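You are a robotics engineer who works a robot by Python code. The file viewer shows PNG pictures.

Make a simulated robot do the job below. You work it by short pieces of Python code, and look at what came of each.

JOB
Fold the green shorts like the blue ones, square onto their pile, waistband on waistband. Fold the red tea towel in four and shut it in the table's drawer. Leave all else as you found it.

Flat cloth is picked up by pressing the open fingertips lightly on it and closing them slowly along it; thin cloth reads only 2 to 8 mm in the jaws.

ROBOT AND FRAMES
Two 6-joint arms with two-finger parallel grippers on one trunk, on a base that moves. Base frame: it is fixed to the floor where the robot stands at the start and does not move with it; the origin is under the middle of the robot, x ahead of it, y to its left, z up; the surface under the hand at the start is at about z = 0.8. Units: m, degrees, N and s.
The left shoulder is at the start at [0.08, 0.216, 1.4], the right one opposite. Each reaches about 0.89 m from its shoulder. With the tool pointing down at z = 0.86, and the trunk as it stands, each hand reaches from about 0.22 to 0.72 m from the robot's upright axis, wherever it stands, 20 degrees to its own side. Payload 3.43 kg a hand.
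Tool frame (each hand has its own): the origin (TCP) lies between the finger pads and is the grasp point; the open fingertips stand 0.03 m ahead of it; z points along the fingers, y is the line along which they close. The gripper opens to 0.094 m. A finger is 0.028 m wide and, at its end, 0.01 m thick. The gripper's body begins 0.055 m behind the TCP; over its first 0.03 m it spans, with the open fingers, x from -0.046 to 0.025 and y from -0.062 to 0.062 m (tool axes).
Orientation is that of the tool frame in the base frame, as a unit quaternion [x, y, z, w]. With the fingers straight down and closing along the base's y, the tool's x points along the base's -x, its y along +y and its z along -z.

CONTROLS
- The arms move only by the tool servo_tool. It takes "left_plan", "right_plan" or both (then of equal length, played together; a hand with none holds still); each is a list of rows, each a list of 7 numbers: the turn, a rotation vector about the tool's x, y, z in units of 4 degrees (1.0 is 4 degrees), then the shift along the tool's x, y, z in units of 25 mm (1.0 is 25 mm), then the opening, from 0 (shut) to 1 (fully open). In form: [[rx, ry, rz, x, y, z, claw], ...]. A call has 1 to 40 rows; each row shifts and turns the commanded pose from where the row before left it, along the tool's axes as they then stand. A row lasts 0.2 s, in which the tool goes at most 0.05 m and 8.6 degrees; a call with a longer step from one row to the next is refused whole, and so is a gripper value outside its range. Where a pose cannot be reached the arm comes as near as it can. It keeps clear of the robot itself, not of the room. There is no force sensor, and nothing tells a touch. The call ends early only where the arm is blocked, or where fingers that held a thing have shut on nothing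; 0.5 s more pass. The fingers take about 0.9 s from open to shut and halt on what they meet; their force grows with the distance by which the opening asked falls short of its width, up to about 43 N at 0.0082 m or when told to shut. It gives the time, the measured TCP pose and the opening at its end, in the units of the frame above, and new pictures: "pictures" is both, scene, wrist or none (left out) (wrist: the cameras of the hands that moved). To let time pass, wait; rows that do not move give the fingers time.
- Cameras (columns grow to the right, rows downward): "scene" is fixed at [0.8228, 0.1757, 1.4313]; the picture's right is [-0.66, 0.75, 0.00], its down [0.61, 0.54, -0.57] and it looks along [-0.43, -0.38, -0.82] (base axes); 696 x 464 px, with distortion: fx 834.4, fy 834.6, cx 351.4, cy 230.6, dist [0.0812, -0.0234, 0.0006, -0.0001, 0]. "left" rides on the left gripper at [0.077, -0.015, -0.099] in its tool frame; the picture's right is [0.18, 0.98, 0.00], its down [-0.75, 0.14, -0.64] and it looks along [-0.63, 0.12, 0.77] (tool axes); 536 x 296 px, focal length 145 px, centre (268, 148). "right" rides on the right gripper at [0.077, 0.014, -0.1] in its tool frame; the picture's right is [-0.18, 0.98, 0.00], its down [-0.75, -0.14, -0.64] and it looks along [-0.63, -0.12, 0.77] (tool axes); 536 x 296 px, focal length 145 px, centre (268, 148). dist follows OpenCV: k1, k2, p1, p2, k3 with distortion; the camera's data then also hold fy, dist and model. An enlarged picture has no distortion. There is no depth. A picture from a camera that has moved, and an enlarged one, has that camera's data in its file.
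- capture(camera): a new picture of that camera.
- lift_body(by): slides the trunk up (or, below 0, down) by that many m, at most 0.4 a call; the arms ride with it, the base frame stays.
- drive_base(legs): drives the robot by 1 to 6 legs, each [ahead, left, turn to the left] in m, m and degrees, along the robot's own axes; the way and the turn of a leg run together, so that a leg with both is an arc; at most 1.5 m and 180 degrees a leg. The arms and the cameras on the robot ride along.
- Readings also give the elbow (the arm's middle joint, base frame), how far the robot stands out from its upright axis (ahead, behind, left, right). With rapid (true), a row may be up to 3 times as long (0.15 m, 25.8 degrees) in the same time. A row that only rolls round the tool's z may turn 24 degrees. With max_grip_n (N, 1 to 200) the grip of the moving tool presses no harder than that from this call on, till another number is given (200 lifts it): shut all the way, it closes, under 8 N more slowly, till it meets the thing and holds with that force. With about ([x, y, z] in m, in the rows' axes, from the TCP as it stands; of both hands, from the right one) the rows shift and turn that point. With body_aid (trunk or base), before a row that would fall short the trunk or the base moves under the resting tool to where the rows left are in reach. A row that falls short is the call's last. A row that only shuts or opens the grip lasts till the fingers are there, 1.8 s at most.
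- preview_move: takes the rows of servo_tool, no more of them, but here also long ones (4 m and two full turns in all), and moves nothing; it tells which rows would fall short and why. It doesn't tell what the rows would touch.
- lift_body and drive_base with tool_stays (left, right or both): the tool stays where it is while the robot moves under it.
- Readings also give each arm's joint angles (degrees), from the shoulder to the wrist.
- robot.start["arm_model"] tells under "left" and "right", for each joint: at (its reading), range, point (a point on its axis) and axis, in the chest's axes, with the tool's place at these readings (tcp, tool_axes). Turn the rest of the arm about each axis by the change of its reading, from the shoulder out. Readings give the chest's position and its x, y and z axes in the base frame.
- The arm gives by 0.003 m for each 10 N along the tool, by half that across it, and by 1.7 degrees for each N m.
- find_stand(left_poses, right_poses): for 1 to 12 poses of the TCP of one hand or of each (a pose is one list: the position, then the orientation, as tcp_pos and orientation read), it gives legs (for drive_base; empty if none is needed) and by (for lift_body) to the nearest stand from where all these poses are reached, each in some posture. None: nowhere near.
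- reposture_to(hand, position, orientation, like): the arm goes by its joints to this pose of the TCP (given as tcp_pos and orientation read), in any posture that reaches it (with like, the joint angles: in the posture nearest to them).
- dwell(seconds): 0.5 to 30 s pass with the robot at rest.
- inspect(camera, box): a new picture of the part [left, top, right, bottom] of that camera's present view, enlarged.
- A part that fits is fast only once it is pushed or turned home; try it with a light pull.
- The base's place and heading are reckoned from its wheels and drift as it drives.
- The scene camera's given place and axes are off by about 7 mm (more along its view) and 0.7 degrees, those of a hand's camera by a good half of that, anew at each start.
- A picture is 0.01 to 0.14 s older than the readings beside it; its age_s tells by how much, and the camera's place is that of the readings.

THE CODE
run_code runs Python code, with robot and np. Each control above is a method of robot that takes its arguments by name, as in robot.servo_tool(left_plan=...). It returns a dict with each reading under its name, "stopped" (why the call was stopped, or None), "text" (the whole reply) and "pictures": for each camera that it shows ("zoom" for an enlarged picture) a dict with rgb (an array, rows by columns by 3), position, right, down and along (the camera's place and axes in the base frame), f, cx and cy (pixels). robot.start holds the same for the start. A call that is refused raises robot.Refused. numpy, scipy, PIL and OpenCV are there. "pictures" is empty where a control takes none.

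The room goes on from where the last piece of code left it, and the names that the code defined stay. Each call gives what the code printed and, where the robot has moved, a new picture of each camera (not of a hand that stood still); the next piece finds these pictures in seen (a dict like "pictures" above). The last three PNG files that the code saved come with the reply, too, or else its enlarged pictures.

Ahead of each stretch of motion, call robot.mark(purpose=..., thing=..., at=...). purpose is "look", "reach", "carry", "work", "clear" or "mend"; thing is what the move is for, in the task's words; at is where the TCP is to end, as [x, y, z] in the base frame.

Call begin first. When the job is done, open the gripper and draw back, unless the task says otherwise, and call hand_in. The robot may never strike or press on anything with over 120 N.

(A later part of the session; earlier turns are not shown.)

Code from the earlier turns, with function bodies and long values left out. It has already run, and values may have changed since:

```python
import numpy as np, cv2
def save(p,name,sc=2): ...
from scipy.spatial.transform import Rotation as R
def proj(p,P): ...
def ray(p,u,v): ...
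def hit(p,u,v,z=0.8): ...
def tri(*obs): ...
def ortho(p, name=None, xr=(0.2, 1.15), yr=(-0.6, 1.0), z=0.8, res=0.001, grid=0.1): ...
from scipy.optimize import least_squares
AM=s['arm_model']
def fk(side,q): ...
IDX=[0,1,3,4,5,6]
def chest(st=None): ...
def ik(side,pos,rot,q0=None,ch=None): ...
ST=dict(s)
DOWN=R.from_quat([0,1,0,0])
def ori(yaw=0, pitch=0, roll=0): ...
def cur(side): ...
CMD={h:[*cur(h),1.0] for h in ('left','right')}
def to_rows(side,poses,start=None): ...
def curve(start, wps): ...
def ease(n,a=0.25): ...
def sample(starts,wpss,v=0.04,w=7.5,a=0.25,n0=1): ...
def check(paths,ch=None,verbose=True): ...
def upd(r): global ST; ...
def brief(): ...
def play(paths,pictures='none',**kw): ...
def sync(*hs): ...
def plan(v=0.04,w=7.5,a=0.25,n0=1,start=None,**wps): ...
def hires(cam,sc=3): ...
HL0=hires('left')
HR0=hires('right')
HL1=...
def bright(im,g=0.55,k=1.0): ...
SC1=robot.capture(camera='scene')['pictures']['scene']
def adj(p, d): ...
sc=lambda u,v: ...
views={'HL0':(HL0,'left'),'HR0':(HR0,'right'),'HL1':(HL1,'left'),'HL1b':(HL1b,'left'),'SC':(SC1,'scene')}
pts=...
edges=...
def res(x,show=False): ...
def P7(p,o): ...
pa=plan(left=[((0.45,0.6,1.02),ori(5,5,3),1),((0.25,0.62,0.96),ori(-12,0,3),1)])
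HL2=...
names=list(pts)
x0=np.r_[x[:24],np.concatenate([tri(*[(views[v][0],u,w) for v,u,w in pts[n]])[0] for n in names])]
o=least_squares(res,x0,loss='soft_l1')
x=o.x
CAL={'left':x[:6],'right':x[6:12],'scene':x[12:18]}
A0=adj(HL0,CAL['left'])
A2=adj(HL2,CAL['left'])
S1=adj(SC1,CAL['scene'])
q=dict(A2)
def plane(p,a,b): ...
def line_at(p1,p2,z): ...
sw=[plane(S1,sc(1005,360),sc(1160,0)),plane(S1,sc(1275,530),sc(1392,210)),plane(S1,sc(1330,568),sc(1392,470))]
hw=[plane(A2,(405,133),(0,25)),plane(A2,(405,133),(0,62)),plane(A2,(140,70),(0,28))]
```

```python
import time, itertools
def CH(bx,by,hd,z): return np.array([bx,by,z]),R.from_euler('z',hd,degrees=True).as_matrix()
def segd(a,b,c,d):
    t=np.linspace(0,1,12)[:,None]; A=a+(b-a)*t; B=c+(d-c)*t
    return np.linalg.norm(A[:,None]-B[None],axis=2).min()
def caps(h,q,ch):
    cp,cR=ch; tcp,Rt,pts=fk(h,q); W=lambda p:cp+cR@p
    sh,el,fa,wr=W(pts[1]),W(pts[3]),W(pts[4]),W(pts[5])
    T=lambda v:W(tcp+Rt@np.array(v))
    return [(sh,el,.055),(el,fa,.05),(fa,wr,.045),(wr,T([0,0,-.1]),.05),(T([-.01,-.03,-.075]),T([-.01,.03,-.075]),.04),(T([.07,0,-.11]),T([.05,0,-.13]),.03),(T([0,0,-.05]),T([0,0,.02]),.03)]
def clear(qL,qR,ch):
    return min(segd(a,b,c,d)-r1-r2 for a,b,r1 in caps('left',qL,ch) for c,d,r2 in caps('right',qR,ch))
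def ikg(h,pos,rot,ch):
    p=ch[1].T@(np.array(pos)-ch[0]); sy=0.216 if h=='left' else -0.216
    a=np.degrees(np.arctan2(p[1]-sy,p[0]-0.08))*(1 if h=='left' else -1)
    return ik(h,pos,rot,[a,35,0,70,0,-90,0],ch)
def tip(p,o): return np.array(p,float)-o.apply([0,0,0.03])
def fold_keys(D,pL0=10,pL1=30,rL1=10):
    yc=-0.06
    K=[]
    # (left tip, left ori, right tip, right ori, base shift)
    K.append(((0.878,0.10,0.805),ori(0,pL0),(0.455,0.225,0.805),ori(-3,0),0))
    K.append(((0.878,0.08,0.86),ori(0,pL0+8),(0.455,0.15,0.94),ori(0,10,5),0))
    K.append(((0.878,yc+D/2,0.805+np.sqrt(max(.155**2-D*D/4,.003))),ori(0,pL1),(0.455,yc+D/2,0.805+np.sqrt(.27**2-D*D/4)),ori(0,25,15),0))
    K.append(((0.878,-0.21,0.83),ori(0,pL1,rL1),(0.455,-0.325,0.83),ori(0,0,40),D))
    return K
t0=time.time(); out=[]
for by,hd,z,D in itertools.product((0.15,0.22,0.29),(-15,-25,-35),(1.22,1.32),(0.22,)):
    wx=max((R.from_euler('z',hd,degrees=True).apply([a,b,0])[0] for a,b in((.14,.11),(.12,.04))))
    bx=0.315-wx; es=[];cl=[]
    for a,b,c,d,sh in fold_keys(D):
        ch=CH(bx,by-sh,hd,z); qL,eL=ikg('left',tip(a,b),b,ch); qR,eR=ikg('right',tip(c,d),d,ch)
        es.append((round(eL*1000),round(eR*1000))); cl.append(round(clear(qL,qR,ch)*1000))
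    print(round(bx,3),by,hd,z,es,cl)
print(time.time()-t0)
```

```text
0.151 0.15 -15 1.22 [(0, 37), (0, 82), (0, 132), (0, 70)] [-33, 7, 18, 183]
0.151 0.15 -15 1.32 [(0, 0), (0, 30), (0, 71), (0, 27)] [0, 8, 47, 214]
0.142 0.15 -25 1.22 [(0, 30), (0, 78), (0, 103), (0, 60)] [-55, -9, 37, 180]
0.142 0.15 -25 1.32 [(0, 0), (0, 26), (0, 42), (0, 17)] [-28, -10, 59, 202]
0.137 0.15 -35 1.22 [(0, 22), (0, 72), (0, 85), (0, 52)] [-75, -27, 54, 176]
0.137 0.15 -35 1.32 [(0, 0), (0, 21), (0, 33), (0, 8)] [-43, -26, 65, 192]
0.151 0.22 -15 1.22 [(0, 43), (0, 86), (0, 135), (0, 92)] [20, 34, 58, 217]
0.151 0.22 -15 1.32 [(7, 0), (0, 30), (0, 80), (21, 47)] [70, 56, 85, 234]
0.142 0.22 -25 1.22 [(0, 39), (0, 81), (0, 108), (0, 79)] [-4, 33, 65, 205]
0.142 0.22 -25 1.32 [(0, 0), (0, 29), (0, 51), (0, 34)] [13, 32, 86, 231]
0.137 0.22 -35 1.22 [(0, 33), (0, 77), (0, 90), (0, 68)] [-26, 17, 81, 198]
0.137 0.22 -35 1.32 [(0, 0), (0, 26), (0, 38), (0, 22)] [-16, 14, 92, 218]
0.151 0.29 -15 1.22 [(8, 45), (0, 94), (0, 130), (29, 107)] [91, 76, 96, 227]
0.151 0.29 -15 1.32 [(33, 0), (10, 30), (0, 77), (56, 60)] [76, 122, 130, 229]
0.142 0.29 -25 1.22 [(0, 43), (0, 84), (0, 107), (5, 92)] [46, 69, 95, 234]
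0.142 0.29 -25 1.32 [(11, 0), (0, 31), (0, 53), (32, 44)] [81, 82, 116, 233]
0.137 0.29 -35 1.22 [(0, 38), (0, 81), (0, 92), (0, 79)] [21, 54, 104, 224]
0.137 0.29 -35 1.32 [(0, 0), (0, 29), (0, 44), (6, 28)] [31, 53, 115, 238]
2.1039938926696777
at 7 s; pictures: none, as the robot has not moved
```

```python
def iks(h,tp,rot,ch,q0=None,wr=(1,1,1),margin=2):
    # fingertip exact, orientation soft (weights about base axes)
    cp,cR=ch
    p=cR.T@(np.array(tp)-cp); sy=0.216 if h=='left' else -0.216
    if q0 is None:
        a=np.degrees(np.arctan2(p[1]-sy,p[0]-0.08))*(1 if h=='left' else -1); q0=[a,35,0,70,0,-90,0]
    rg=np.array(AM[h]['range'])[IDX].copy(); rg[:,0]+=margin; rg[:,1]-=margin; rg[2,0]=16
    Rt=rot.as_matrix()
    def f(x):
        q=np.zeros(7);q[IDX]=x; a,b,_=fk(h,q)
        return np.r_[(a+b[:,2]*0.03-p)*300,np.array(wr)*R.from_matrix(cR@b@Rt.T).as_rotvec()]
    r=least_squares(f,np.clip(np.array(q0,float)[IDX],rg[:,0]+.01,rg[:,1]-.01),bounds=(rg[:,0],rg[:,1]),x_scale=50,max_nfev=60)
    q=np.zeros(7);q[IDX]=r.x; a,b,_=fk(h,q); o=R.from_matrix(cR@b)
    return q,o,np.linalg.norm(r.fun[:3])/300
def ypr(o):
    e=(o*DOWN.inv()).as_euler('ZYX',degrees=True); return np.array([e[0],-e[1],e[2]]).round(0).astype(int)
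def fk2(D):
    yc=-0.06
    return [((0.875,0.10,0.805),ori(0,0),(0.455,0.225,0.805),ori(-3,0),0),
     ((0.875,0.08,0.86),ori(0,0),(0.455,0.15,0.94),ori(0,0,0),0),
     ((0.875,yc+D/2,0.805+np.sqrt(max(.155**2-D*D/4,.003))),ori(0,0),(0.455,yc+D/2,0.805+np.sqrt(.27**2-D*D/4)),ori(0,0,0),0),
     ((0.875,-0.21,0.83),ori(0,0,30),(0.455,-0.325,0.83),ori(0,0,30),D)]
t0=time.time()
for by,hd,z,D in itertools.product((0.2,0.26),(-20,-30,-40),(1.34,1.40),(0.24,)):
    wx=max((R.from_euler('z',hd,degrees=True).apply([a,b,0])[0] for a,b in((.14,.11),(.12,.04))))
    bx=0.315-wx; es=[];cl=[]
    for a,b,c,d,sh in fk2(D):
        ch=CH(bx,by-sh,hd,z); qL,oL,eL=iks('left',a,b,ch,wr=(2,1,2)); qR,oR,eR=iks('right',c,d,ch,wr=(2,1,2))
        es.append('L%s R%s'%(ypr(oL)[1:],ypr(oR)[1:])+('!' if max(eL,eR)>0.002 else '')); cl.append(round(clear(qL,qR,ch)*1000))
    print(round(bx,3),by,hd,z,es,cl)
print(time.time()-t0)
```

```text
0.146 0.2 -20 1.34 ['L[ 7 -1] R[0 0]', 'L[3 0] R[20  3]', 'L[2 0] R[ 46 -26]', 'L[31 15] R[ 8 29]'] [74, 95, 116, 215]
0.146 0.2 -20 1.4 ['L[18 -3] R[0 0]', 'L[11 -2] R[9 1]', 'L[ 8 -1] R[ 32 -11]', 'L[36  5] R[ 0 30]'] [82, 69, 125, 216]
0.139 0.2 -30 1.34 ['L[0 0] R[0 0]', 'L[0 0] R[19  2]', 'L[0 0] R[ 40 -15]', 'L[24 20] R[ 5 30]'] [70, 69, 94, 216]
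0.139 0.2 -30 1.4 ['L[ 8 -1] R[0 0]', 'L[2 0] R[8 1]', 'L[0 0] R[27  2]', 'L[30 14] R[ 0 30]'] [104, 71, 132, 216]
0.137 0.2 -40 1.34 ['L[0 0] R[0 0]', 'L[0 0] R[18  2]', 'L[0 0] R[36  1]', 'L[15 25] R[ 2 30]'] [20, 44, 91, 218]
0.137 0.2 -40 1.4 ['L[0 0] R[0 0]', 'L[0 0] R[6 1]', 'L[0 0] R[26  1]', 'L[22 20] R[ 0 30]'] [107, 30, 94, 222]
0.146 0.26 -20 1.34 ['L[16 -3] R[0 0]', 'L[12 -2] R[20  2]', 'L[10 -2] R[ 43 -36]', 'L[38  4] R[12 28]'] [68, 111, 110, 230]
0.146 0.26 -20 1.4 ['L[28 -7] R[0 0]', 'L[20 -4] R[9 1]', 'L[17 -3] R[ 31 -21]', 'L[ 42 -11] R[ 0 30]'] [59, 79, 117, 239]
0.139 0.26 -30 1.34 ['L[ 6 -1] R[0 0]', 'L[3 0] R[19  2]', 'L[1 0] R[ 38 -24]', 'L[31 13] R[ 9 29]'] [84, 111, 123, 226]
0.139 0.26 -30 1.4 ['L[16 -3] R[0 0]', 'L[10 -2] R[8 1]', 'L[ 7 -1] R[27  0]', 'L[36  3] R[ 0 30]'] [92, 85, 153, 225]
0.137 0.26 -40 1.34 ['L[0 0] R[0 0]', 'L[0 0] R[18  1]', 'L[0 0] R[36 -4]', 'L[24 19] R[ 4 30]'] [61, 83, 122, 227]
0.137 0.26 -40 1.4 ['L[ 6 -1] R[0 0]', 'L[0 0] R[7 0]', 'L[0 0] R[26  0]', 'L[29 13] R[ 0 30]'] [113, 87, 138, 224]
4.395852088928223
at 7 s; pictures: none, as the robot has not moved
```

```python
def basepose():
    cp,cR=chest(); return cp[0],cp[1],np.degrees(np.arctan2(cR[1,0],cR[0,0]))
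def leg_to(x,y,hd,frm=None):
    bx,by,bh=frm or basepose(); th=np.radians(hd-bh)
    d=R.from_euler('z',-bh,degrees=True).apply([x-bx,y-by,0])[:2]
    V=np.eye(2) if abs(th)<1e-4 else np.array([[np.sin(th)/th,-(1-np.cos(th))/th],[(1-np.cos(th))/th,np.sin(th)/th]])
    a=np.linalg.solve(V,d); return [float(a[0]),float(a[1]),float(hd-bh)]
def drive(*targets,**kw):
    legs=[];f=None
    for t in targets: legs.append(leg_to(*t,frm=f)); f=t
    print('legs',np.round(legs,3)); r=robot.drive_base(legs=legs,**kw); upd(r); sync()
    if r['stopped']: print('STOPPED',r['stopped'])
    return r
robot.mark(purpose='reach',thing='green shorts',at=[0.875,0.12,0.835])
r=drive((0.135,0.22,-35)); print(r['text']); print(basepose())
```

```text
legs [[  0.064   0.254 -35.   ]]
t: 9.6
left_tcp_pos: [0.7031, 0.5728, 0.9597]
left_orientation: [0.404, 0.914, 0.023, 0.009]
left_gripper_width: 0.094
left_joint angles: [67.0, 14.6, 0.0, 101.6, -0.7, -113.4, -79.0]
left_elbow: [0.436, 0.411, 1.059]
right_tcp_pos: [0.4433, -0.2961, 0.9503]
right_orientation: [0.31, 0.951, 0.0, -0.001]
right_gripper_width: 0.094
right_joint angles: [2.4, 20.6, 0.0, 90.9, 0.0, -111.6, -2.4]
right_elbow: [0.201, -0.104, 1.074]
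trunk travel left (down, up): [-0.731, 0.109]
robot x, y, heading: [0.1363, 0.2196, -35.9]
stands out: [0.6, 0.39, 0.68, 0.37]
chest position: [0.1373, 0.2184, 1.3997]
chest axes: [[0.8084, -0.5886, -0.0007], [0.5886, 0.8084, -0.0009], [0.0011, 0.0003, 1.0]]
(np.float64(0.1373), np.float64(0.2184), np.float64(-36.058546276213335))
at 10 s; pictures: scene, right, left
```

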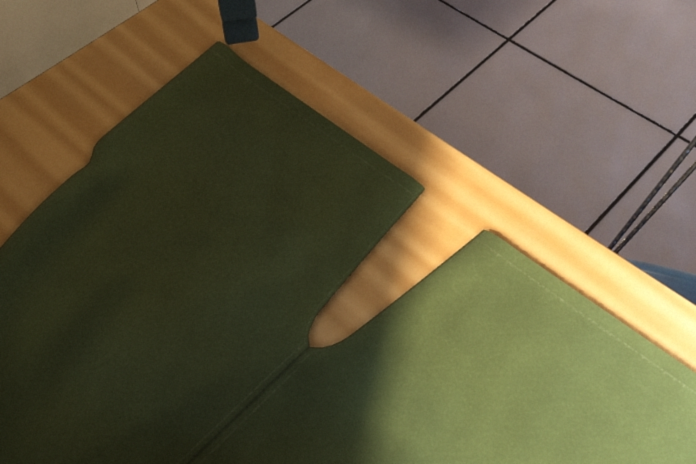

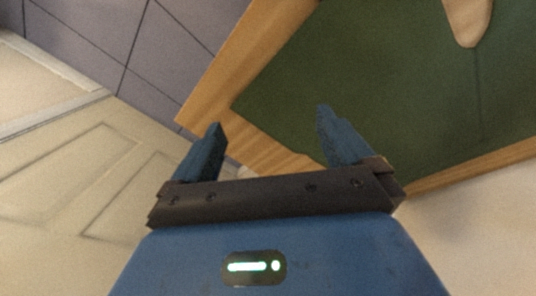

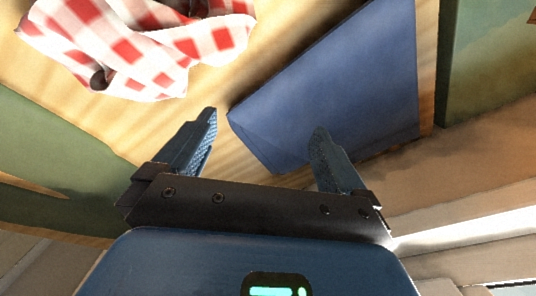

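```python
def look(cam,sc=3): return adj(hires(cam,sc),CAL[cam])
def B(p,g=0.7):
    q=dict(p); q['rgb']=bright(p['rgb'],g); return q
A3=look('left'); B3=look('right'); S3=adj(robot.capture(camera='scene')['pictures']['scene'],CAL['scene'])
save(B(A3),'a.png',1)
ortho(B(B3),'b.png',xr=(0.3,1.05),yr=(-0.55,0.35),z=0.808,grid=0.05)
ortho(B(S3),'c.png',xr=(0.3,1.05),yr=(-0.55,0.35),z=0.808,grid=0.05)
```

```text
at 10 s; pictures: a.png, b.png, c.png
```

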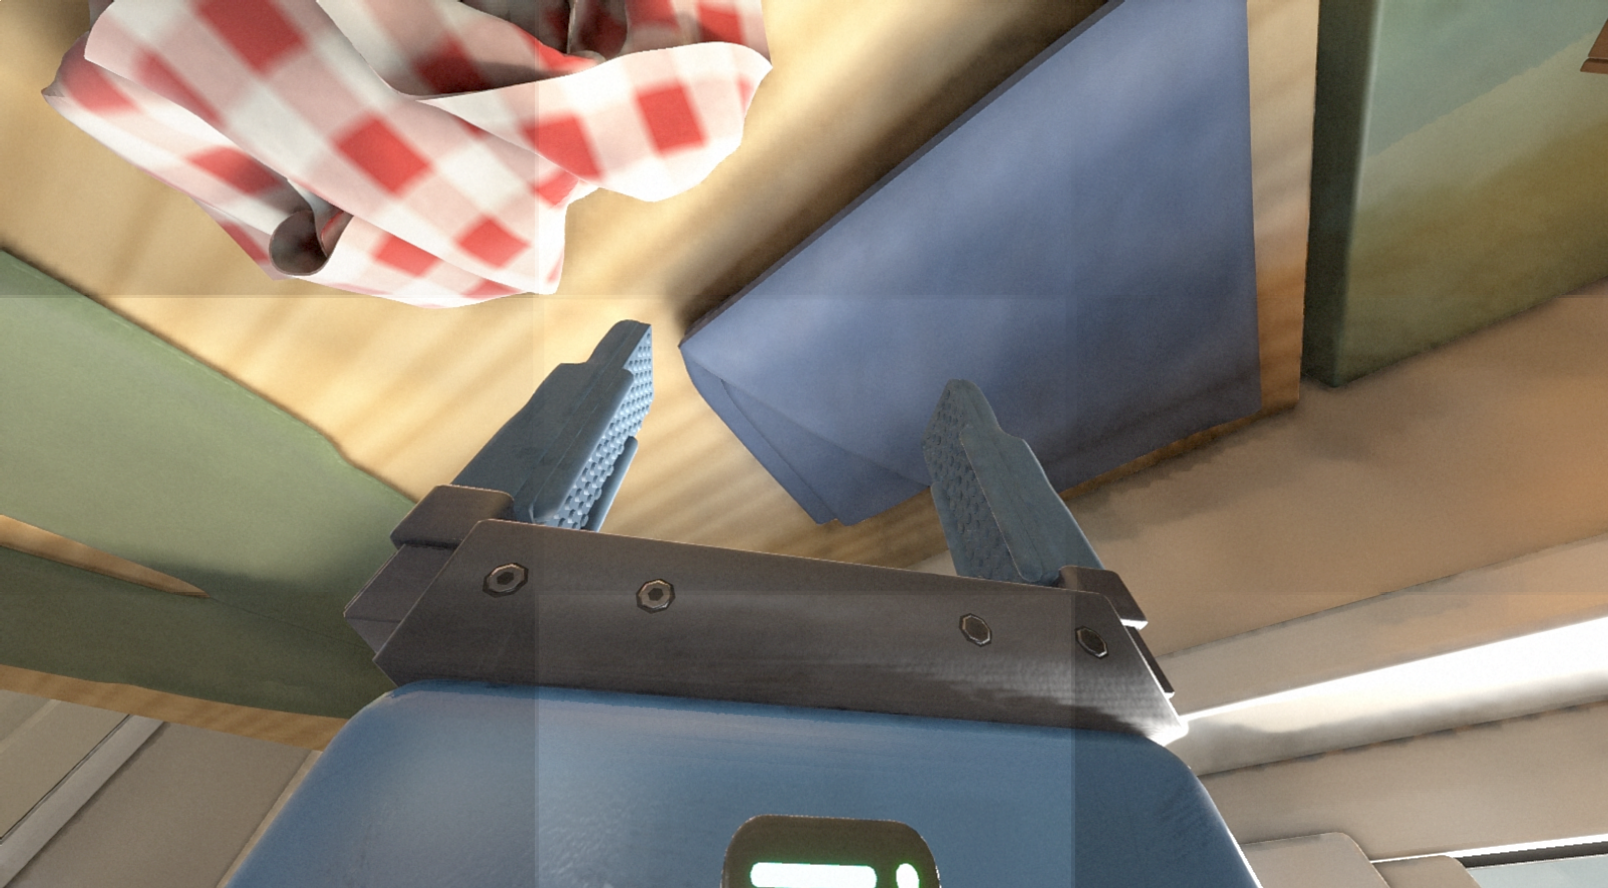

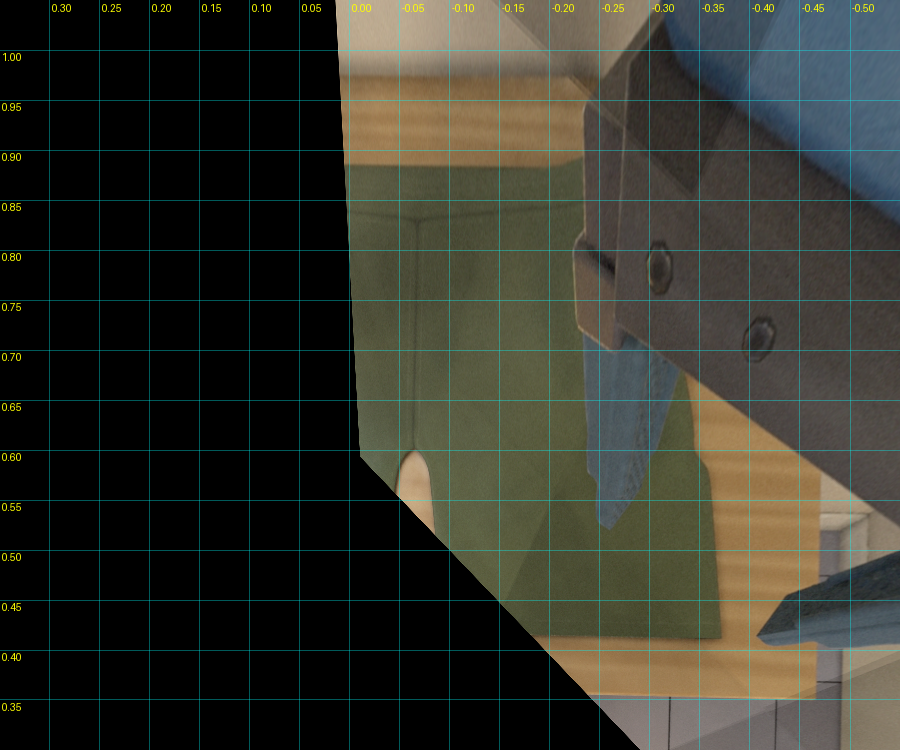

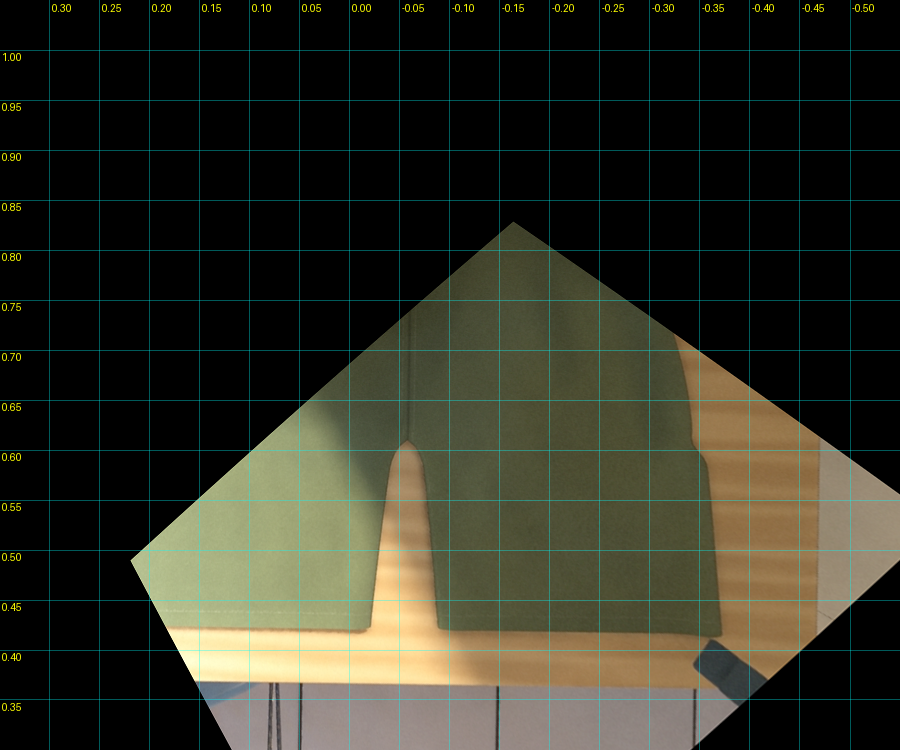

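```python
def pclear(paths,ch=None):
    ch=ch or chest(); n=len(next(iter(paths.values()))); q={h:ST[h+'_joint angles'] for h in('left','right')}; c=[]
    for i in range(n):
        for h in paths: q[h],_=ik(h,paths[h][i][0],paths[h][i][1],q[h],ch)
        c.append(clear(q['left'],q['right'],ch))
    print('clearance min %.3f at %d'%(min(c),np.argmin(c))); return min(c)
def pv(paths):
    t=robot.preview_move(**{h+'_plan':to_rows(h,ps[:40]) for h,ps in paths.items()})['text']; print('preview:',t); return t
def go(purpose,thing,paths,force=False,tol=0.002,**kw):
    e=check(paths); pclear(paths); t=pv(paths)
    if (e>tol or 'would fall short' in t) and not force: print('NOT RUN'); return None
    h=next(iter(paths)); robot.mark(purpose=purpose,thing=thing,at=[float(v) for v in paths[h][-1][0]])
    r=play(paths,**kw); brief(); return r
pa=plan(left=[((0.82,0.32,0.95),ori(-20,3),0.8),((0.873,0.125,0.895),ori(0,3),0.68)],
        right=[((0.46,0.03,0.93),ori(-15,0),0.8),((0.455,0.245,0.895),ori(-5,0),0.68)])
r=go('reach','green shorts',pa)
if r:
    A4=look('left'); B4=look('right'); save(B(A4),'a.png',1); save(B(B4),'b.png',1)
```

```text
left 17 rows err 0.0000 at 13 qmin [  14.   15.   48.   -1. -113.  -76.] qmax [ 65.  40. 102.   1. -86.  23.] elbow zmin 1.058 dq 8.0
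right 17 rows err 0.0000 at 4 qmin [ -69.    7.   87.   -0. -115.   -2.] qmax [   1.   20.  107.    0. -103.   38.] elbow zmin 1.044 dq 6.0
clearance min 0.003 at 14
preview: right hand would fall short: row 13, 14, 15, 16, 17 (row 13: the arm would meet the robot's body; short by 0.009 m and 0.0 degrees; no clear posture reaches the last pose from here; it does with the base -0.071 m ahead and 0.071 to the left; it does with the tool turned by [23.0, 19.0, 0.0] degrees about the base axes; with body_aid the robot looks for a place from which the rows are in reach)
NOT RUN
at 10 s; pictures: scene
```

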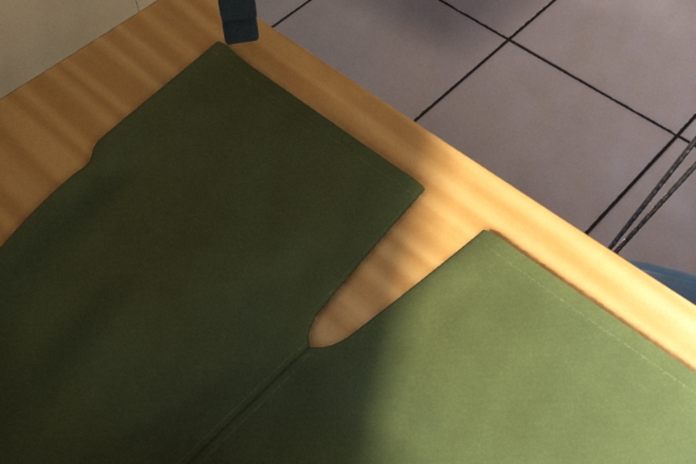

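```python
import re
def firstfail(paths):
    t=robot.preview_move(**{h+'_plan':to_rows(h,ps[:40]) for h,ps in paths.items()})['text']
    out={}
    for m in re.finditer(r'(left|right) hand would fall short: row (\d+)[^(]*\(row \d+: ([^;]*);',t): out[m.group(1)]=(int(m.group(2)),m.group(3))
    return out,t
cp,cR=chest()
for tx,tz,pit in [(0.42,0.84,0),(0.455,0.84,0),(0.455,0.895,0),(0.49,0.84,0),(0.53,0.84,0),(0.58,0.84,0),(0.455,1.05,30),(0.52,1.05,30)]:
    pa=plan(v=0.02,a=0,right=[((tx+0.02,-0.1,tz),ori(-5,pit),0.8),((tx,0.32,tz),ori(-5,pit),0.68)])
    f,t=firstfail(pa)
    if 'right' in f:
        i=f['right'][0]-1; p=pa['right'][i]; q,e=ikg('right',p[0],p[1],chest()); pts_=fk('right',q)[2]
        print(tx,tz,f,'tcp',p[0],'q',q[IDX].round(0),'elbow(chest)',pts_[3].round(3),'wrist',pts_[5].round(3))
    else: print(tx,tz,t)
```

```text
0.42 0.84 {'right': (26, "the arm would meet the robot's body")} tcp [0.4302 0.1462 0.84  ] q [-59.   5.  93.   0. -97.  28.] elbow(chest) [ 0.114 -0.159 -0.358] wrist [ 0.279  0.114 -0.354]
0.455 0.84 {'right': (28, "the arm would meet the robot's body")} tcp [0.4693 0.1682 0.84  ] q [-59.  12.  83.   0. -95.  28.] elbow(chest) [ 0.136 -0.12  -0.347] wrist [ 0.298  0.155 -0.354]
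0.455 0.895 {'right': (25, "the arm would meet the robot's body")} tcp [0.4698 0.1653 0.895 ] q [ -59.   12.   93.    0. -105.   28.] elbow(chest) [ 0.138 -0.118 -0.346] wrist [ 0.3    0.153 -0.299]
0.49 0.84 {'right': (29, "the arm would meet the robot's body")} tcp [0.5042 0.1689 0.84  ] q [-58.  17.  76.   0. -93.  27.] elbow(chest) [ 0.156 -0.094 -0.335] wrist [ 0.326  0.176 -0.354]
0.53 0.84 {'right': (32, "the arm would meet the robot's body")} tcp [0.5427 0.1887 0.84  ] q [-58.  25.  63.   0. -89.  27.] elbow(chest) [ 0.179 -0.055 -0.311] wrist [ 0.345  0.215 -0.354]
0.58 0.84 {'right': (36, "the arm would meet the robot's body")} tcp [0.5911 0.2078 0.84  ] q [-58.  38.  42.   0. -80.  27.] elbow(chest) [ 0.212 -0.002 -0.264] wrist [ 0.373  0.259 -0.354]
0.455 1.05 {'right': (27, "the arm would meet the robot's body")} tcp [0.4719 0.1134 1.05  ] q [ -59.    4.  129.  -14. -105.   21.] elbow(chest) [ 0.111 -0.163 -0.359] wrist [ 0.245  0.059 -0.172]
0.52 1.05 {'right': (28, "the arm would meet the robot's body")} tcp [0.5361 0.1312 1.05  ] q [ -58.   13.  116.  -13. -102.   21.] elbow(chest) [ 0.142 -0.116 -0.345] wrist [ 0.286  0.111 -0.172]
at 10 s; pictures: scene
```

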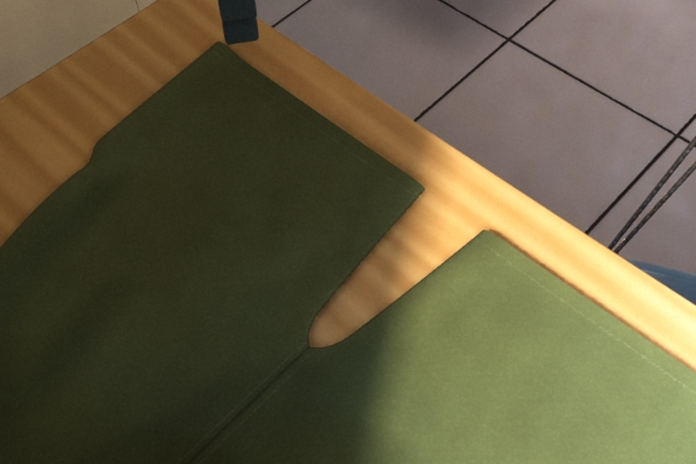

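```python
for h in AM: AM[h]['range'][0]=[-57.0,107.0]
def fk3(D,xf=0.872,xn=0.46):
    yc=-0.06
    return [((xf,0.12,0.805),ori(0,0),(xn,0.245,0.805),ori(-3,0),0),
     ((xf,0.085,0.86),ori(0,0),(xn,0.16,0.94),ori(0,0,0),0),
     ((xf,yc+D/2,0.805+np.sqrt(max(.16**2-D*D/4,.003))),ori(0,0),(xn,yc+D/2,0.805+np.sqrt(.27**2-D*D/4)),ori(0,0,0),0),
     ((xf,-0.215,0.83),ori(0,0,30),(xn,-0.325,0.83),ori(0,0,30),D)]
for by,hd,z,D in itertools.product((0.24,0.28,0.32),(-16,-21,-26),(1.32,1.36),(0.26,)):
    wx=max((R.from_euler('z',hd,degrees=True).apply([a,b,0])[0] for a,b in((.14,.11),(.12,.04))))
    bx=0.315-wx; es=[];cl=[]
    for a,b,c,d,sh in fk3(D):
        ch=CH(bx,by-sh,hd,z); qL,oL,eL=iks('left',a,b,ch,wr=(2,1,2)); qR,oR,eR=iks('right',c,d,ch,wr=(2,1,2))
        es.append('L%s R%s'%(ypr(oL)[1:],ypr(oR)[1:])+('!' if max(eL,eR)>0.002 else '')); cl.append(round(clear(qL,qR,ch)*1000))
    print(round(bx,3),by,hd,z,*es,cl)
```

```text
0.15 0.24 -16 1.32 L[10 -1] R[0 0] L[ 9 -1] R[24  3] L[ 7 -1] R[ 41 -29]! L[35 11] R[14 28] [59, 107, 98, 214]
0.15 0.24 -16 1.36 L[16 -3] R[0 0] L[13 -2] R[17  2] L[11 -2] R[ 37 -24]! L[37  5] R[ 6 29] [65, 88, 106, 212]
0.145 0.24 -21 1.32 L[ 6 -1] R[-5  2] L[ 4 -1] R[24  3] L[3 0] R[ 40 -23]! L[31 14] R[13 29] [58, 106, 108, 214]
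0.145 0.24 -21 1.36 L[11 -2] R[-5  2] L[ 9 -1] R[16  2] L[ 7 -1] R[ 36 -20]! L[34  9] R[ 5 30] [65, 90, 116, 210]
0.141 0.24 -26 1.32 L[2 0] R[-10   5] L[0 0] R[23  3] L[0 0] R[ 39 -18]! L[28 17] R[11 29] [58, 105, 112, 215]
0.141 0.24 -26 1.36 L[ 7 -1] R[-11   4] L[ 4 -1] R[16  2] L[2 0] R[ 35 -15]! L[31 13] R[ 3 30] [64, 90, 127, 208]
0.15 0.28 -16 1.32 L[16 -3] R[0 0] L[15 -3] R[23  2] L[13 -3] R[ 42 -39]! L[39  4] R[17 27] [55, 113, 93, 226]
0.15 0.28 -16 1.36 L[22 -5] R[0 0] L[20 -4] R[16  2] L[17 -4] R[ 38 -34]! L[41 -4] R[10 29] [56, 94, 101, 229]
0.145 0.28 -21 1.32 L[11 -2] R[0 0] L[10 -2] R[23  2] L[ 9 -2] R[ 40 -34]! L[36  8] R[16 28] [64, 117, 101, 223]
0.145 0.28 -21 1.36 L[17 -3] R[0 0] L[15 -3] R[16  1] L[13 -2] R[ 36 -30] L[38  1] R[ 7 29] [69, 98, 109, 222]
0.141 0.28 -26 1.32 L[ 7 -1] R[-1  0] L[ 6 -1] R[23  2] L[ 5 -1] R[ 39 -29]! L[33 12] R[14 29] [69, 117, 112, 222]
0.141 0.28 -26 1.36 L[12 -2] R[-1  0] L[10 -2] R[16  1] L[ 8 -1] R[ 34 -23] L[35  6] R[ 5 29] [76, 100, 123, 217]
0.15 0.32 -16 1.32 L[23 -5] R[0 0] L[22 -5] R[26 -9] L[20 -5] R[ 41 -48]! L[43 -6] R[20 26] [51, 100, 88, 243]
0.15 0.32 -16 1.36 L[30 -9] R[0 0] L[27 -8] R[16  1] L[25 -7] R[ 35 -40] L[ 45 -19] R[12 28] [43, 99, 91, 258]
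0.145 0.32 -21 1.32 L[18 -4] R[0 0] L[17 -4] R[23  1] L[16 -4] R[ 39 -43] L[40  0] R[18 27] [60, 124, 94, 236]
0.145 0.32 -21 1.36 L[24 -6] R[0 0] L[22 -5] R[16  1] L[20 -5] R[ 33 -34] L[42 -9] R[10 29] [57, 104, 101, 239]
0.141 0.32 -26 1.32 L[13 -2] R[0 0] L[12 -2] R[23  1] L[11 -2] R[ 37 -37] L[37  5] R[16 28] [69, 127, 105, 231]
0.141 0.32 -26 1.36 L[19 -4] R[0 0] L[17 -4] R[16  1] L[15 -3] R[ 32 -26] L[39 -3] R[ 7 29] [71, 107, 120, 229]
at 10 s; pictures: none, as the robot has not moved
```

```python
robot.mark(purpose='reach',thing='green shorts',at=[0.873,0.125,0.895])
r=drive((0.143,0.265,-24)); brief()
pa=plan(left=[((0.79,0.42,0.955),ori(-15,8),0.8),((0.866,0.125,0.935),ori(0,12),0.68)],
        right=[((0.47,0.03,0.945),ori(-12,0),0.8),((0.46,0.24,0.935),ori(-5,0),0.68)])
check(pa);pclear(pa);pv(pa)
```

```text
legs [[-0.018  0.043 12.059]]
left [0.6212, 0.7299, 0.9602] [0.306, 0.952, 0.024, 0.007] w 0.094 cmd [0.6212 0.7299 0.9602] q [67.0, 14.6, 0.0, 101.6, -0.7, -113.4, -79.0]
right [0.5483, -0.1742, 0.9508] [0.208, 0.978, 0.0, 0.0] w 0.094 cmd [ 0.5483 -0.1742  0.9508] q [2.4, 20.6, 0.0, 90.9, 0.0, -111.6, -2.4]
base [0.141, 0.2643, -23.8] chest [0.1413, 0.2652, 1.3998] out [0.6, 0.4, 0.68, 0.37] t 11.3
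left 21 rows err 0.0000 at 14 qmin [  -6.   14.   43.   -6. -114.  -77.] qmax [ 65.  46. 103.   2. -79.  31.] elbow zmin 1.057 dq 7.0
right 21 rows err 0.0065 at 9 qmin [ -56.   -0.   92.    0. -115.   -2.] qmax [   2.   20.  116.    0. -112.   37.] elbow zmin 1.038 dq 4.0
clearance min -0.000 at 20
preview: right hand would fall short: row 6, 8 (row 6: joint 5 at its end (1 is at the shoulder); short by 0.013 m and 1.0 degrees; another posture of the arm reaches the last pose; with body_aid the robot looks for a place from which the rows are in reach)
at 11 s; pictures: scene, right, left
```

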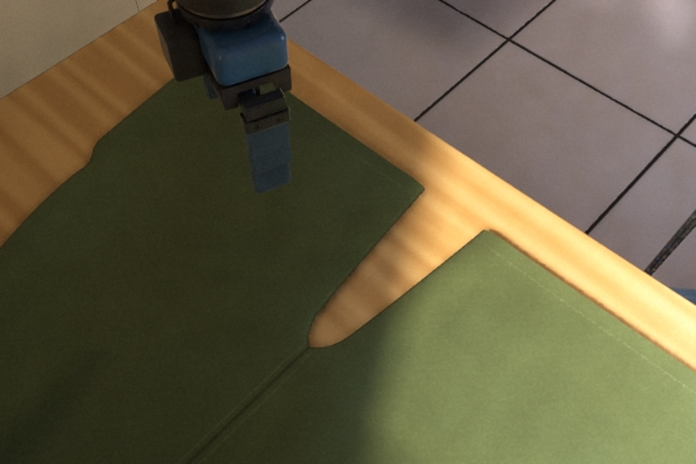

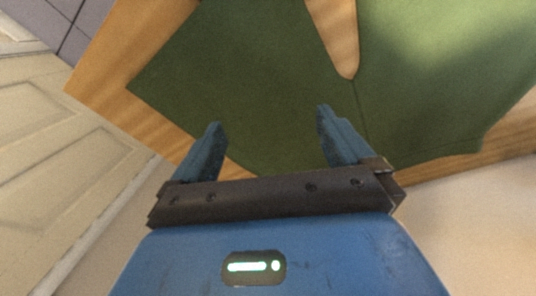

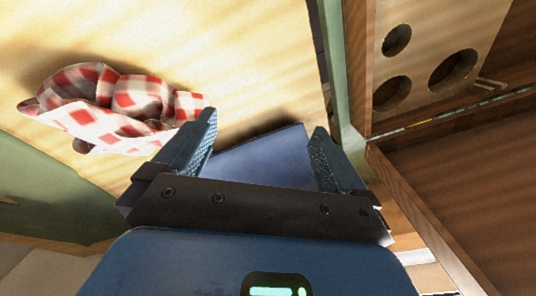

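```python
A5=look('left'); B5=look('right')
pa=plan(left=[((0.79,0.45,0.96),ori(-15,8),0.8),((0.866,0.125,0.94),ori(0,12),0.68)],
        right=[((0.48,0.03,0.915),ori(-12,3),0.8),((0.46,0.24,0.898),ori(-5,0),0.68)])
r=go('reach','green shorts',pa)
if r:
    r=robot.lift_body(by=-0.04); upd(r); sync(); brief()
    A4=look('left'); B4=look('right'); save(B(A4),'a.png',1); save(B(B4),'b.png',1)
```

```text
left 21 rows err 0.0000 at 14 qmin [  -6.   14.   45.   -6. -113.  -76.] qmax [ 65.  46. 102.   3. -80.  31.] elbow zmin 1.058 dq 7.0
right 21 rows err 0.0000 at 20 qmin [ -56.   -1.   92.   -1. -112.   -2.] qmax [   2.   19.  112.    0. -107.   37.] elbow zmin 1.037 dq 4.0
clearance min 0.017 at 19
preview: every row is in reach
left [0.8652, 0.1237, 0.9407] [0.004, 0.995, -0.001, 0.103] w 0.065 cmd [0.866 0.125 0.94 ] q [-6.2, 45.6, 0.0, 45.5, -5.8, -80.8, 30.3]
right [0.46, 0.2388, 0.8981] [0.046, 0.999, -0.001, 0.002] w 0.066 cmd [0.46  0.24  0.898] q [-55.6, 6.3, 0.0, 101.2, -0.2, -107.3, 36.9]
base [0.141, 0.2639, -23.8] chest [0.1416, 0.2641, 1.3998] out [0.76, 0.4, 0.32, 0.37] t 16.2
left [0.8647, 0.1242, 0.9016] [0.004, 0.995, -0.001, 0.104] w 0.065 cmd [0.8647 0.1242 0.9016] q [-6.2, 45.5, 0.0, 45.8, -5.8, -80.9, 30.2]
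right [0.4598, 0.2391, 0.8586] [0.046, 0.999, -0.001, 0.002] w 0.066 cmd [0.4598 0.2391 0.8586] q [-55.6, 6.3, 0.0, 101.1, -0.2, -107.3, 36.9]
base [0.141, 0.2639, -23.8] chest [0.141, 0.2643, 1.3599] out [0.75, 0.4, 0.32, 0.37] t 17.3
at 17 s; pictures: scene, right, left, a.png, b.png
```

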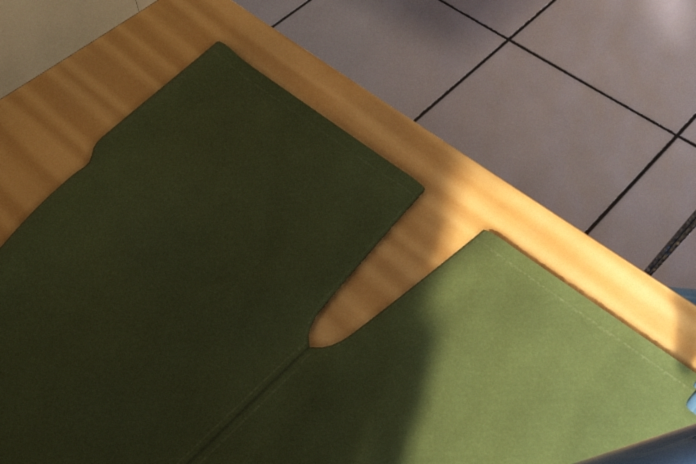

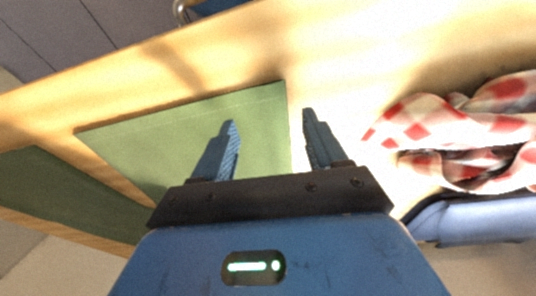

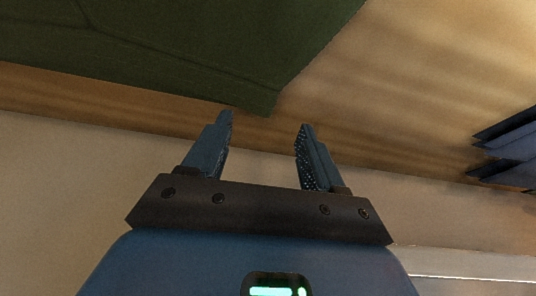

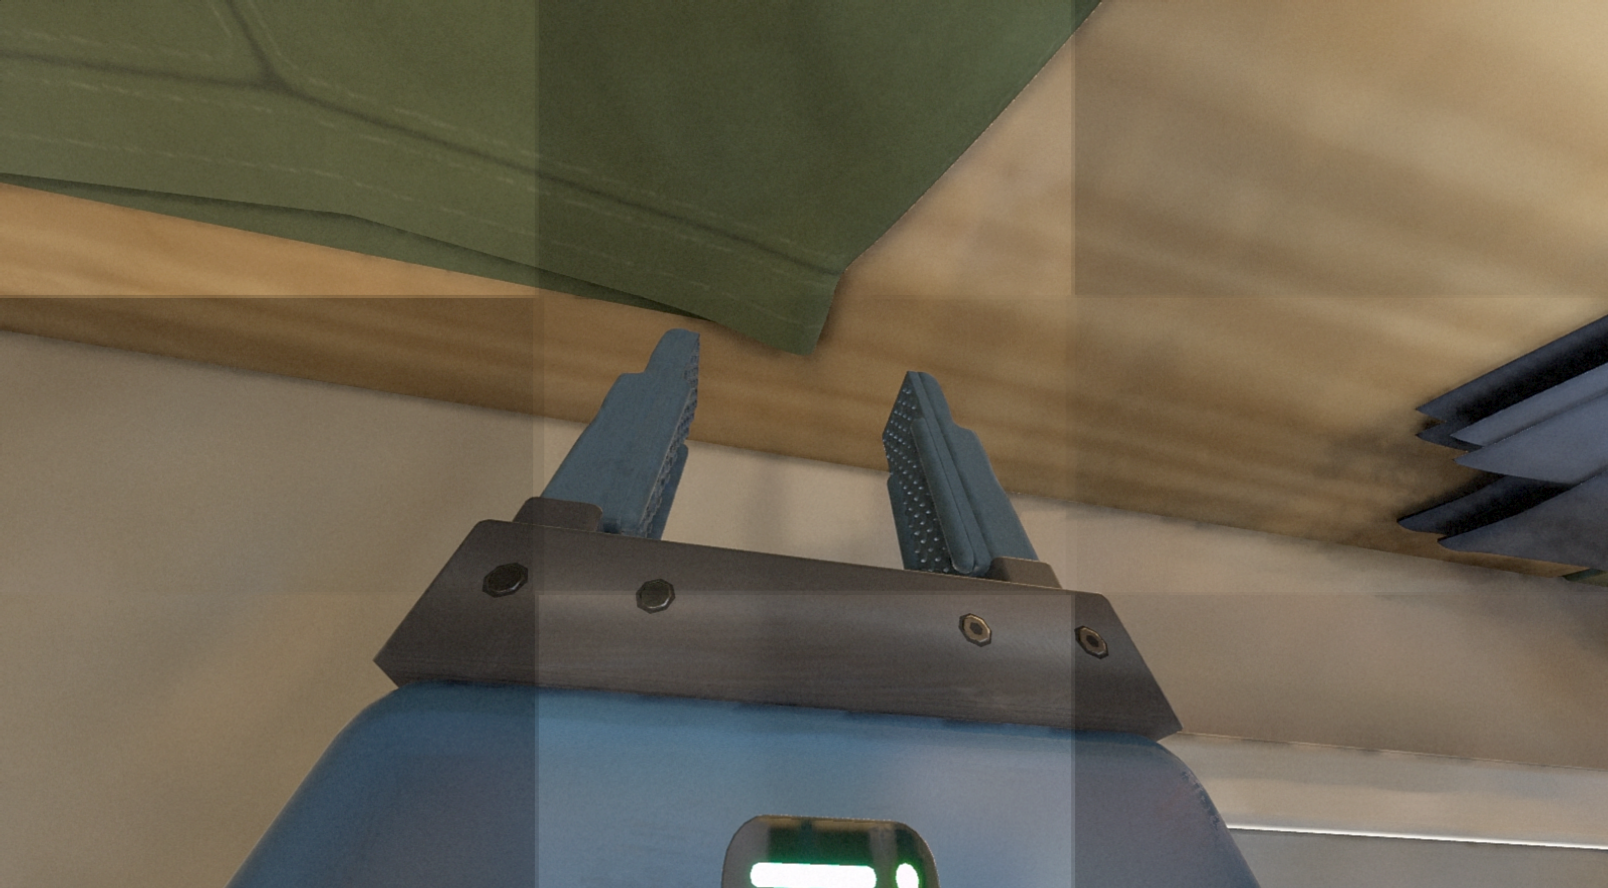

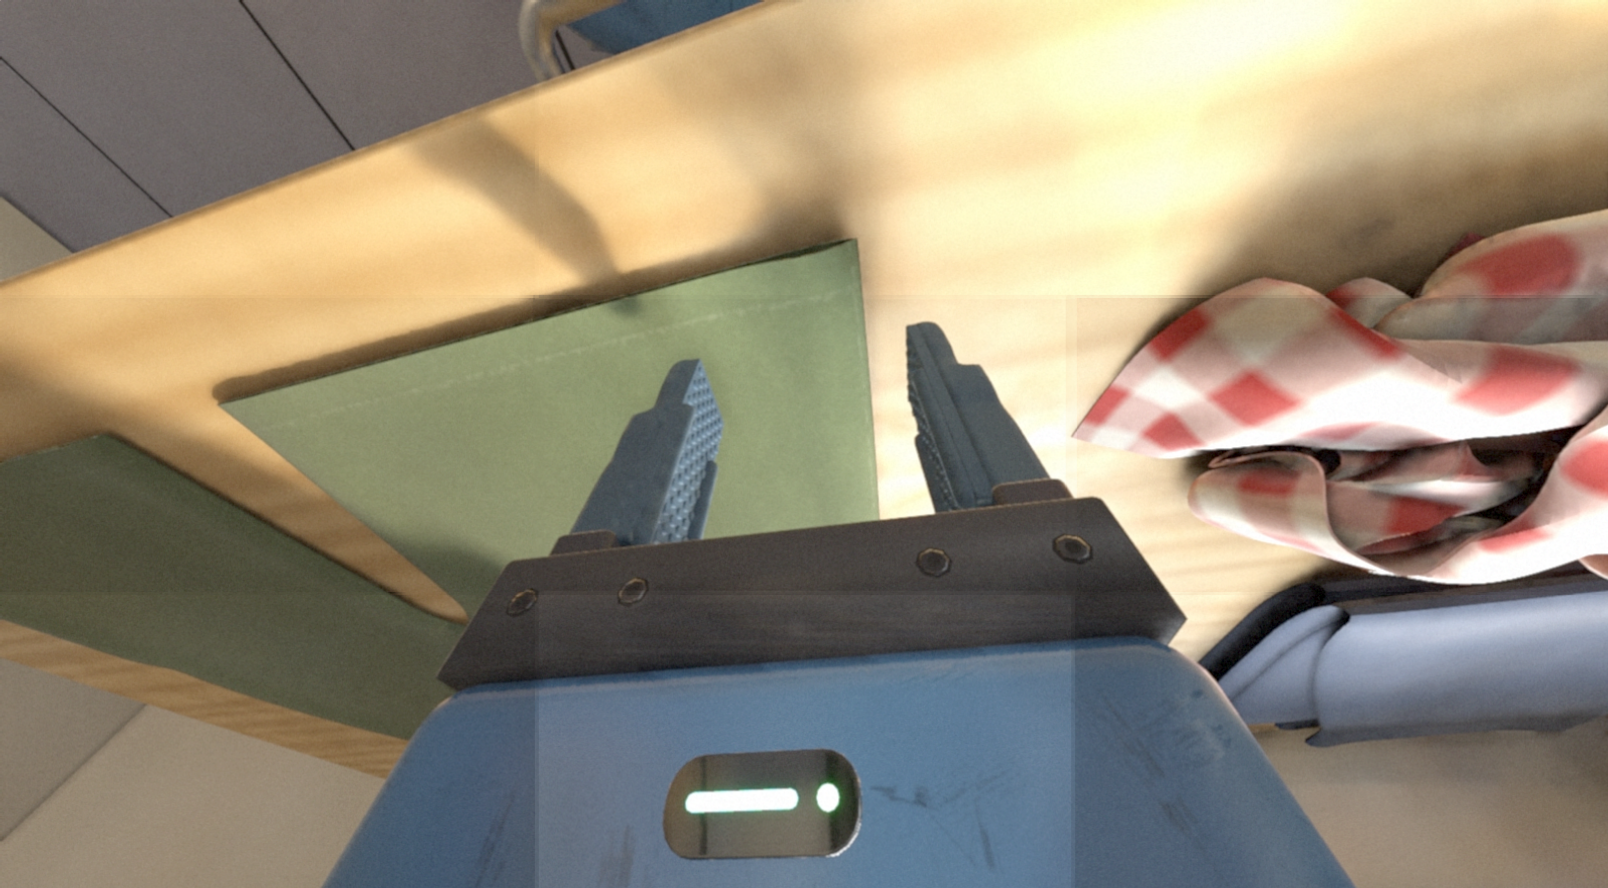

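```python
ortho(B(A4),'a.png',xr=(0.7,1.05),yr=(-0.2,0.3),z=0.808,res=0.0005,grid=0.05)
ortho(B(B4,0.9),'b.png',xr=(0.33,0.68),yr=(-0.15,0.4),z=0.808,res=0.0005,grid=0.05)
ortho(B(B5),'c.png',xr=(0.3,1.05),yr=(-0.55,0.35),z=0.808,grid=0.05)
for n,(p,u,v) in {'wL':(A4,812,355),'wLb':(A4,845,270),'seam':(A4,275,82),'hemLo':(B4,857,240),'hemLi':(B4,218,403),'hemRi':(B4,108,433)}.items(): print(n,hit(p,u,v,0.805),hit(p,u,v,0.812))
```

```text
wL [0.9126 0.1303 0.805 ] [0.9068 0.1294 0.812 ]
wLb [0.8638 0.1354 0.805 ] [0.86   0.1344 0.812 ]
seam [ 0.8373 -0.0667  0.805 ] [ 0.8346 -0.0598  0.812 ]
hemLo [0.4272 0.2624 0.805 ] [0.4252 0.2622 0.812 ]
hemLi [ 0.4191 -0.0186  0.805 ] [ 0.4175 -0.006   0.812 ]
hemRi [ 0.418  -0.0872  0.805 ] [ 0.4164 -0.0716  0.812 ]
at 17 s; pictures: a.png, b.png, c.png
```

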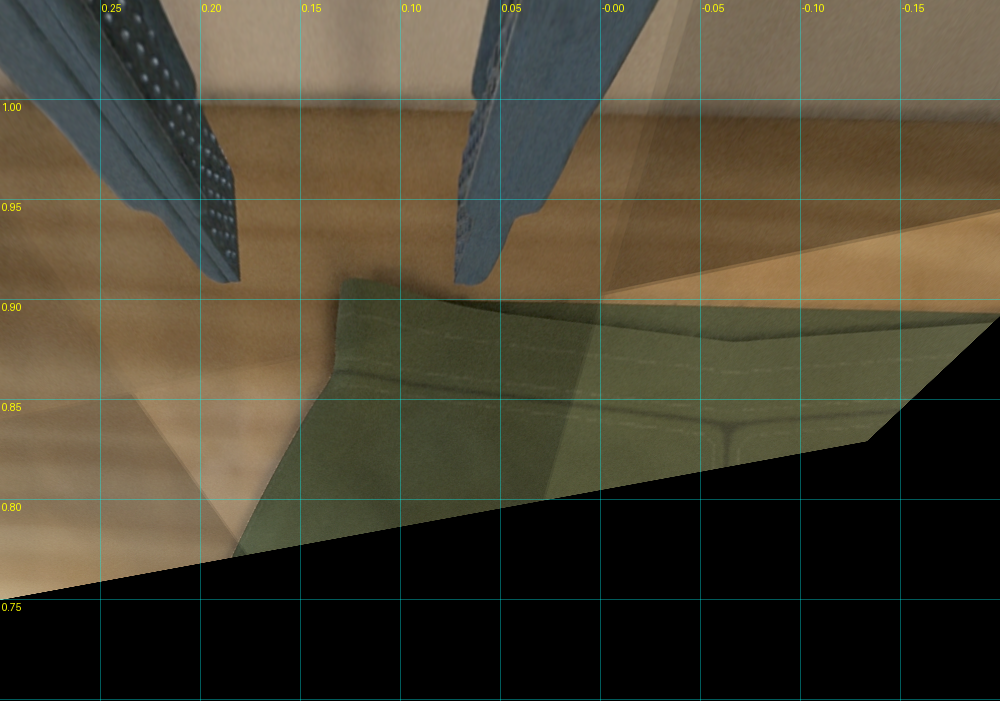

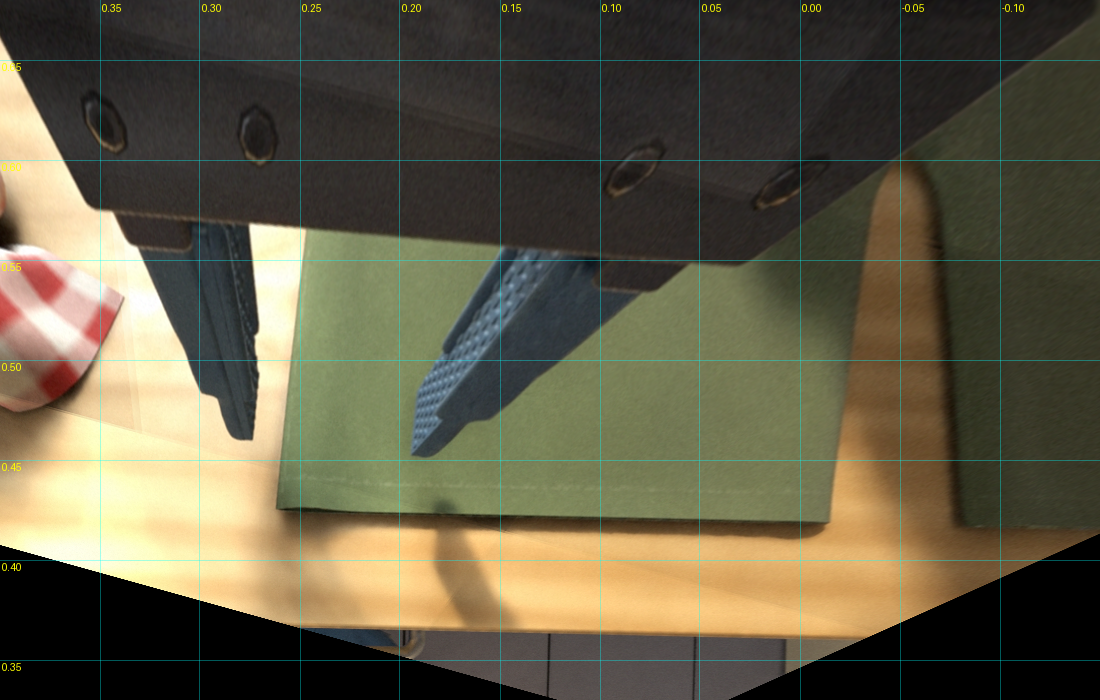

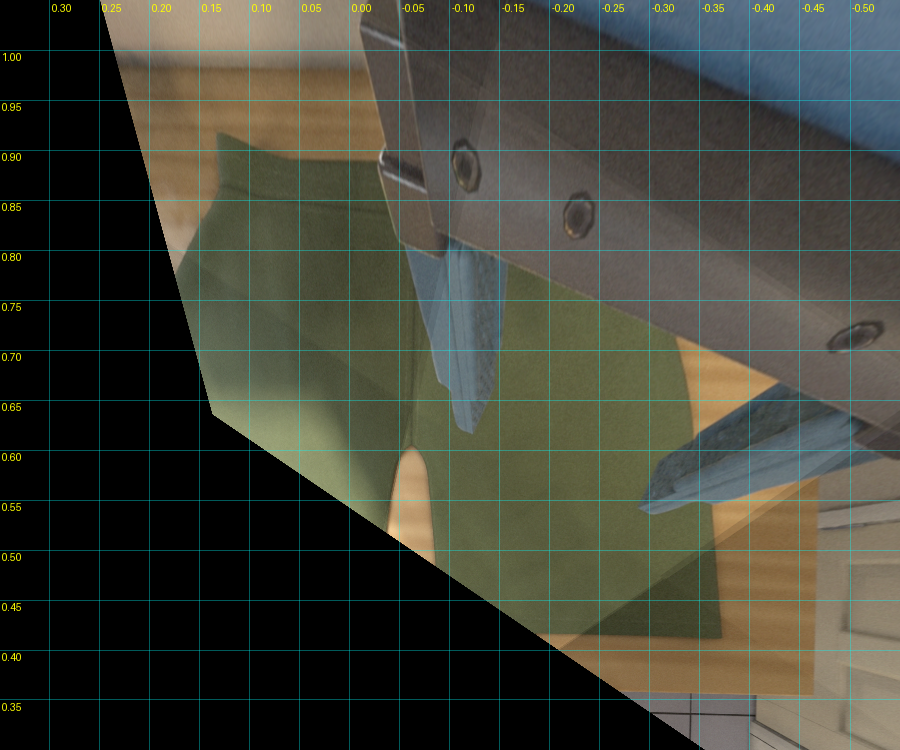

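```python
oL=ori(0,12); oR=ori(-5,0)
pa=plan(v=0.015,a=0.4,left=[(tip((0.875,0.122,0.806),oL),oL,0.68)],right=[(tip((0.458,0.243,0.803),oR),oR,0.68)])
r=go('reach','green shorts',pa)
for h in('left','right'): print(h,np.array(ST[h+'_tcp_pos'])-CMD[h][0])
```

```text
left 7 rows err 0.0037 at 6 qmin [ -6.  46.  12.  -7. -80.  30.] qmax [ -6.  56.  44.  -6. -58.  33.] elbow zmin 1.134 dq 10.0
right 7 rows err 0.0000 at 5 qmin [ -56.    6.   97.   -0. -107.   37.] qmax [ -56.    6.  101.    0. -103.   37.] elbow zmin 1.003 dq 1.0
clearance min 0.019 at 0
preview: left hand would fall short: row 7 (row 7: the arm is stretched; short by 0.004 m and 0.0 degrees; the last pose is in reach with the trunk moved by -0.15 m; with body_aid the robot looks for a place from which the rows are in reach)
NOT RUN
left [0. 0. 0.]
right [0. 0. 0.]
at 17 s; pictures: scene
```

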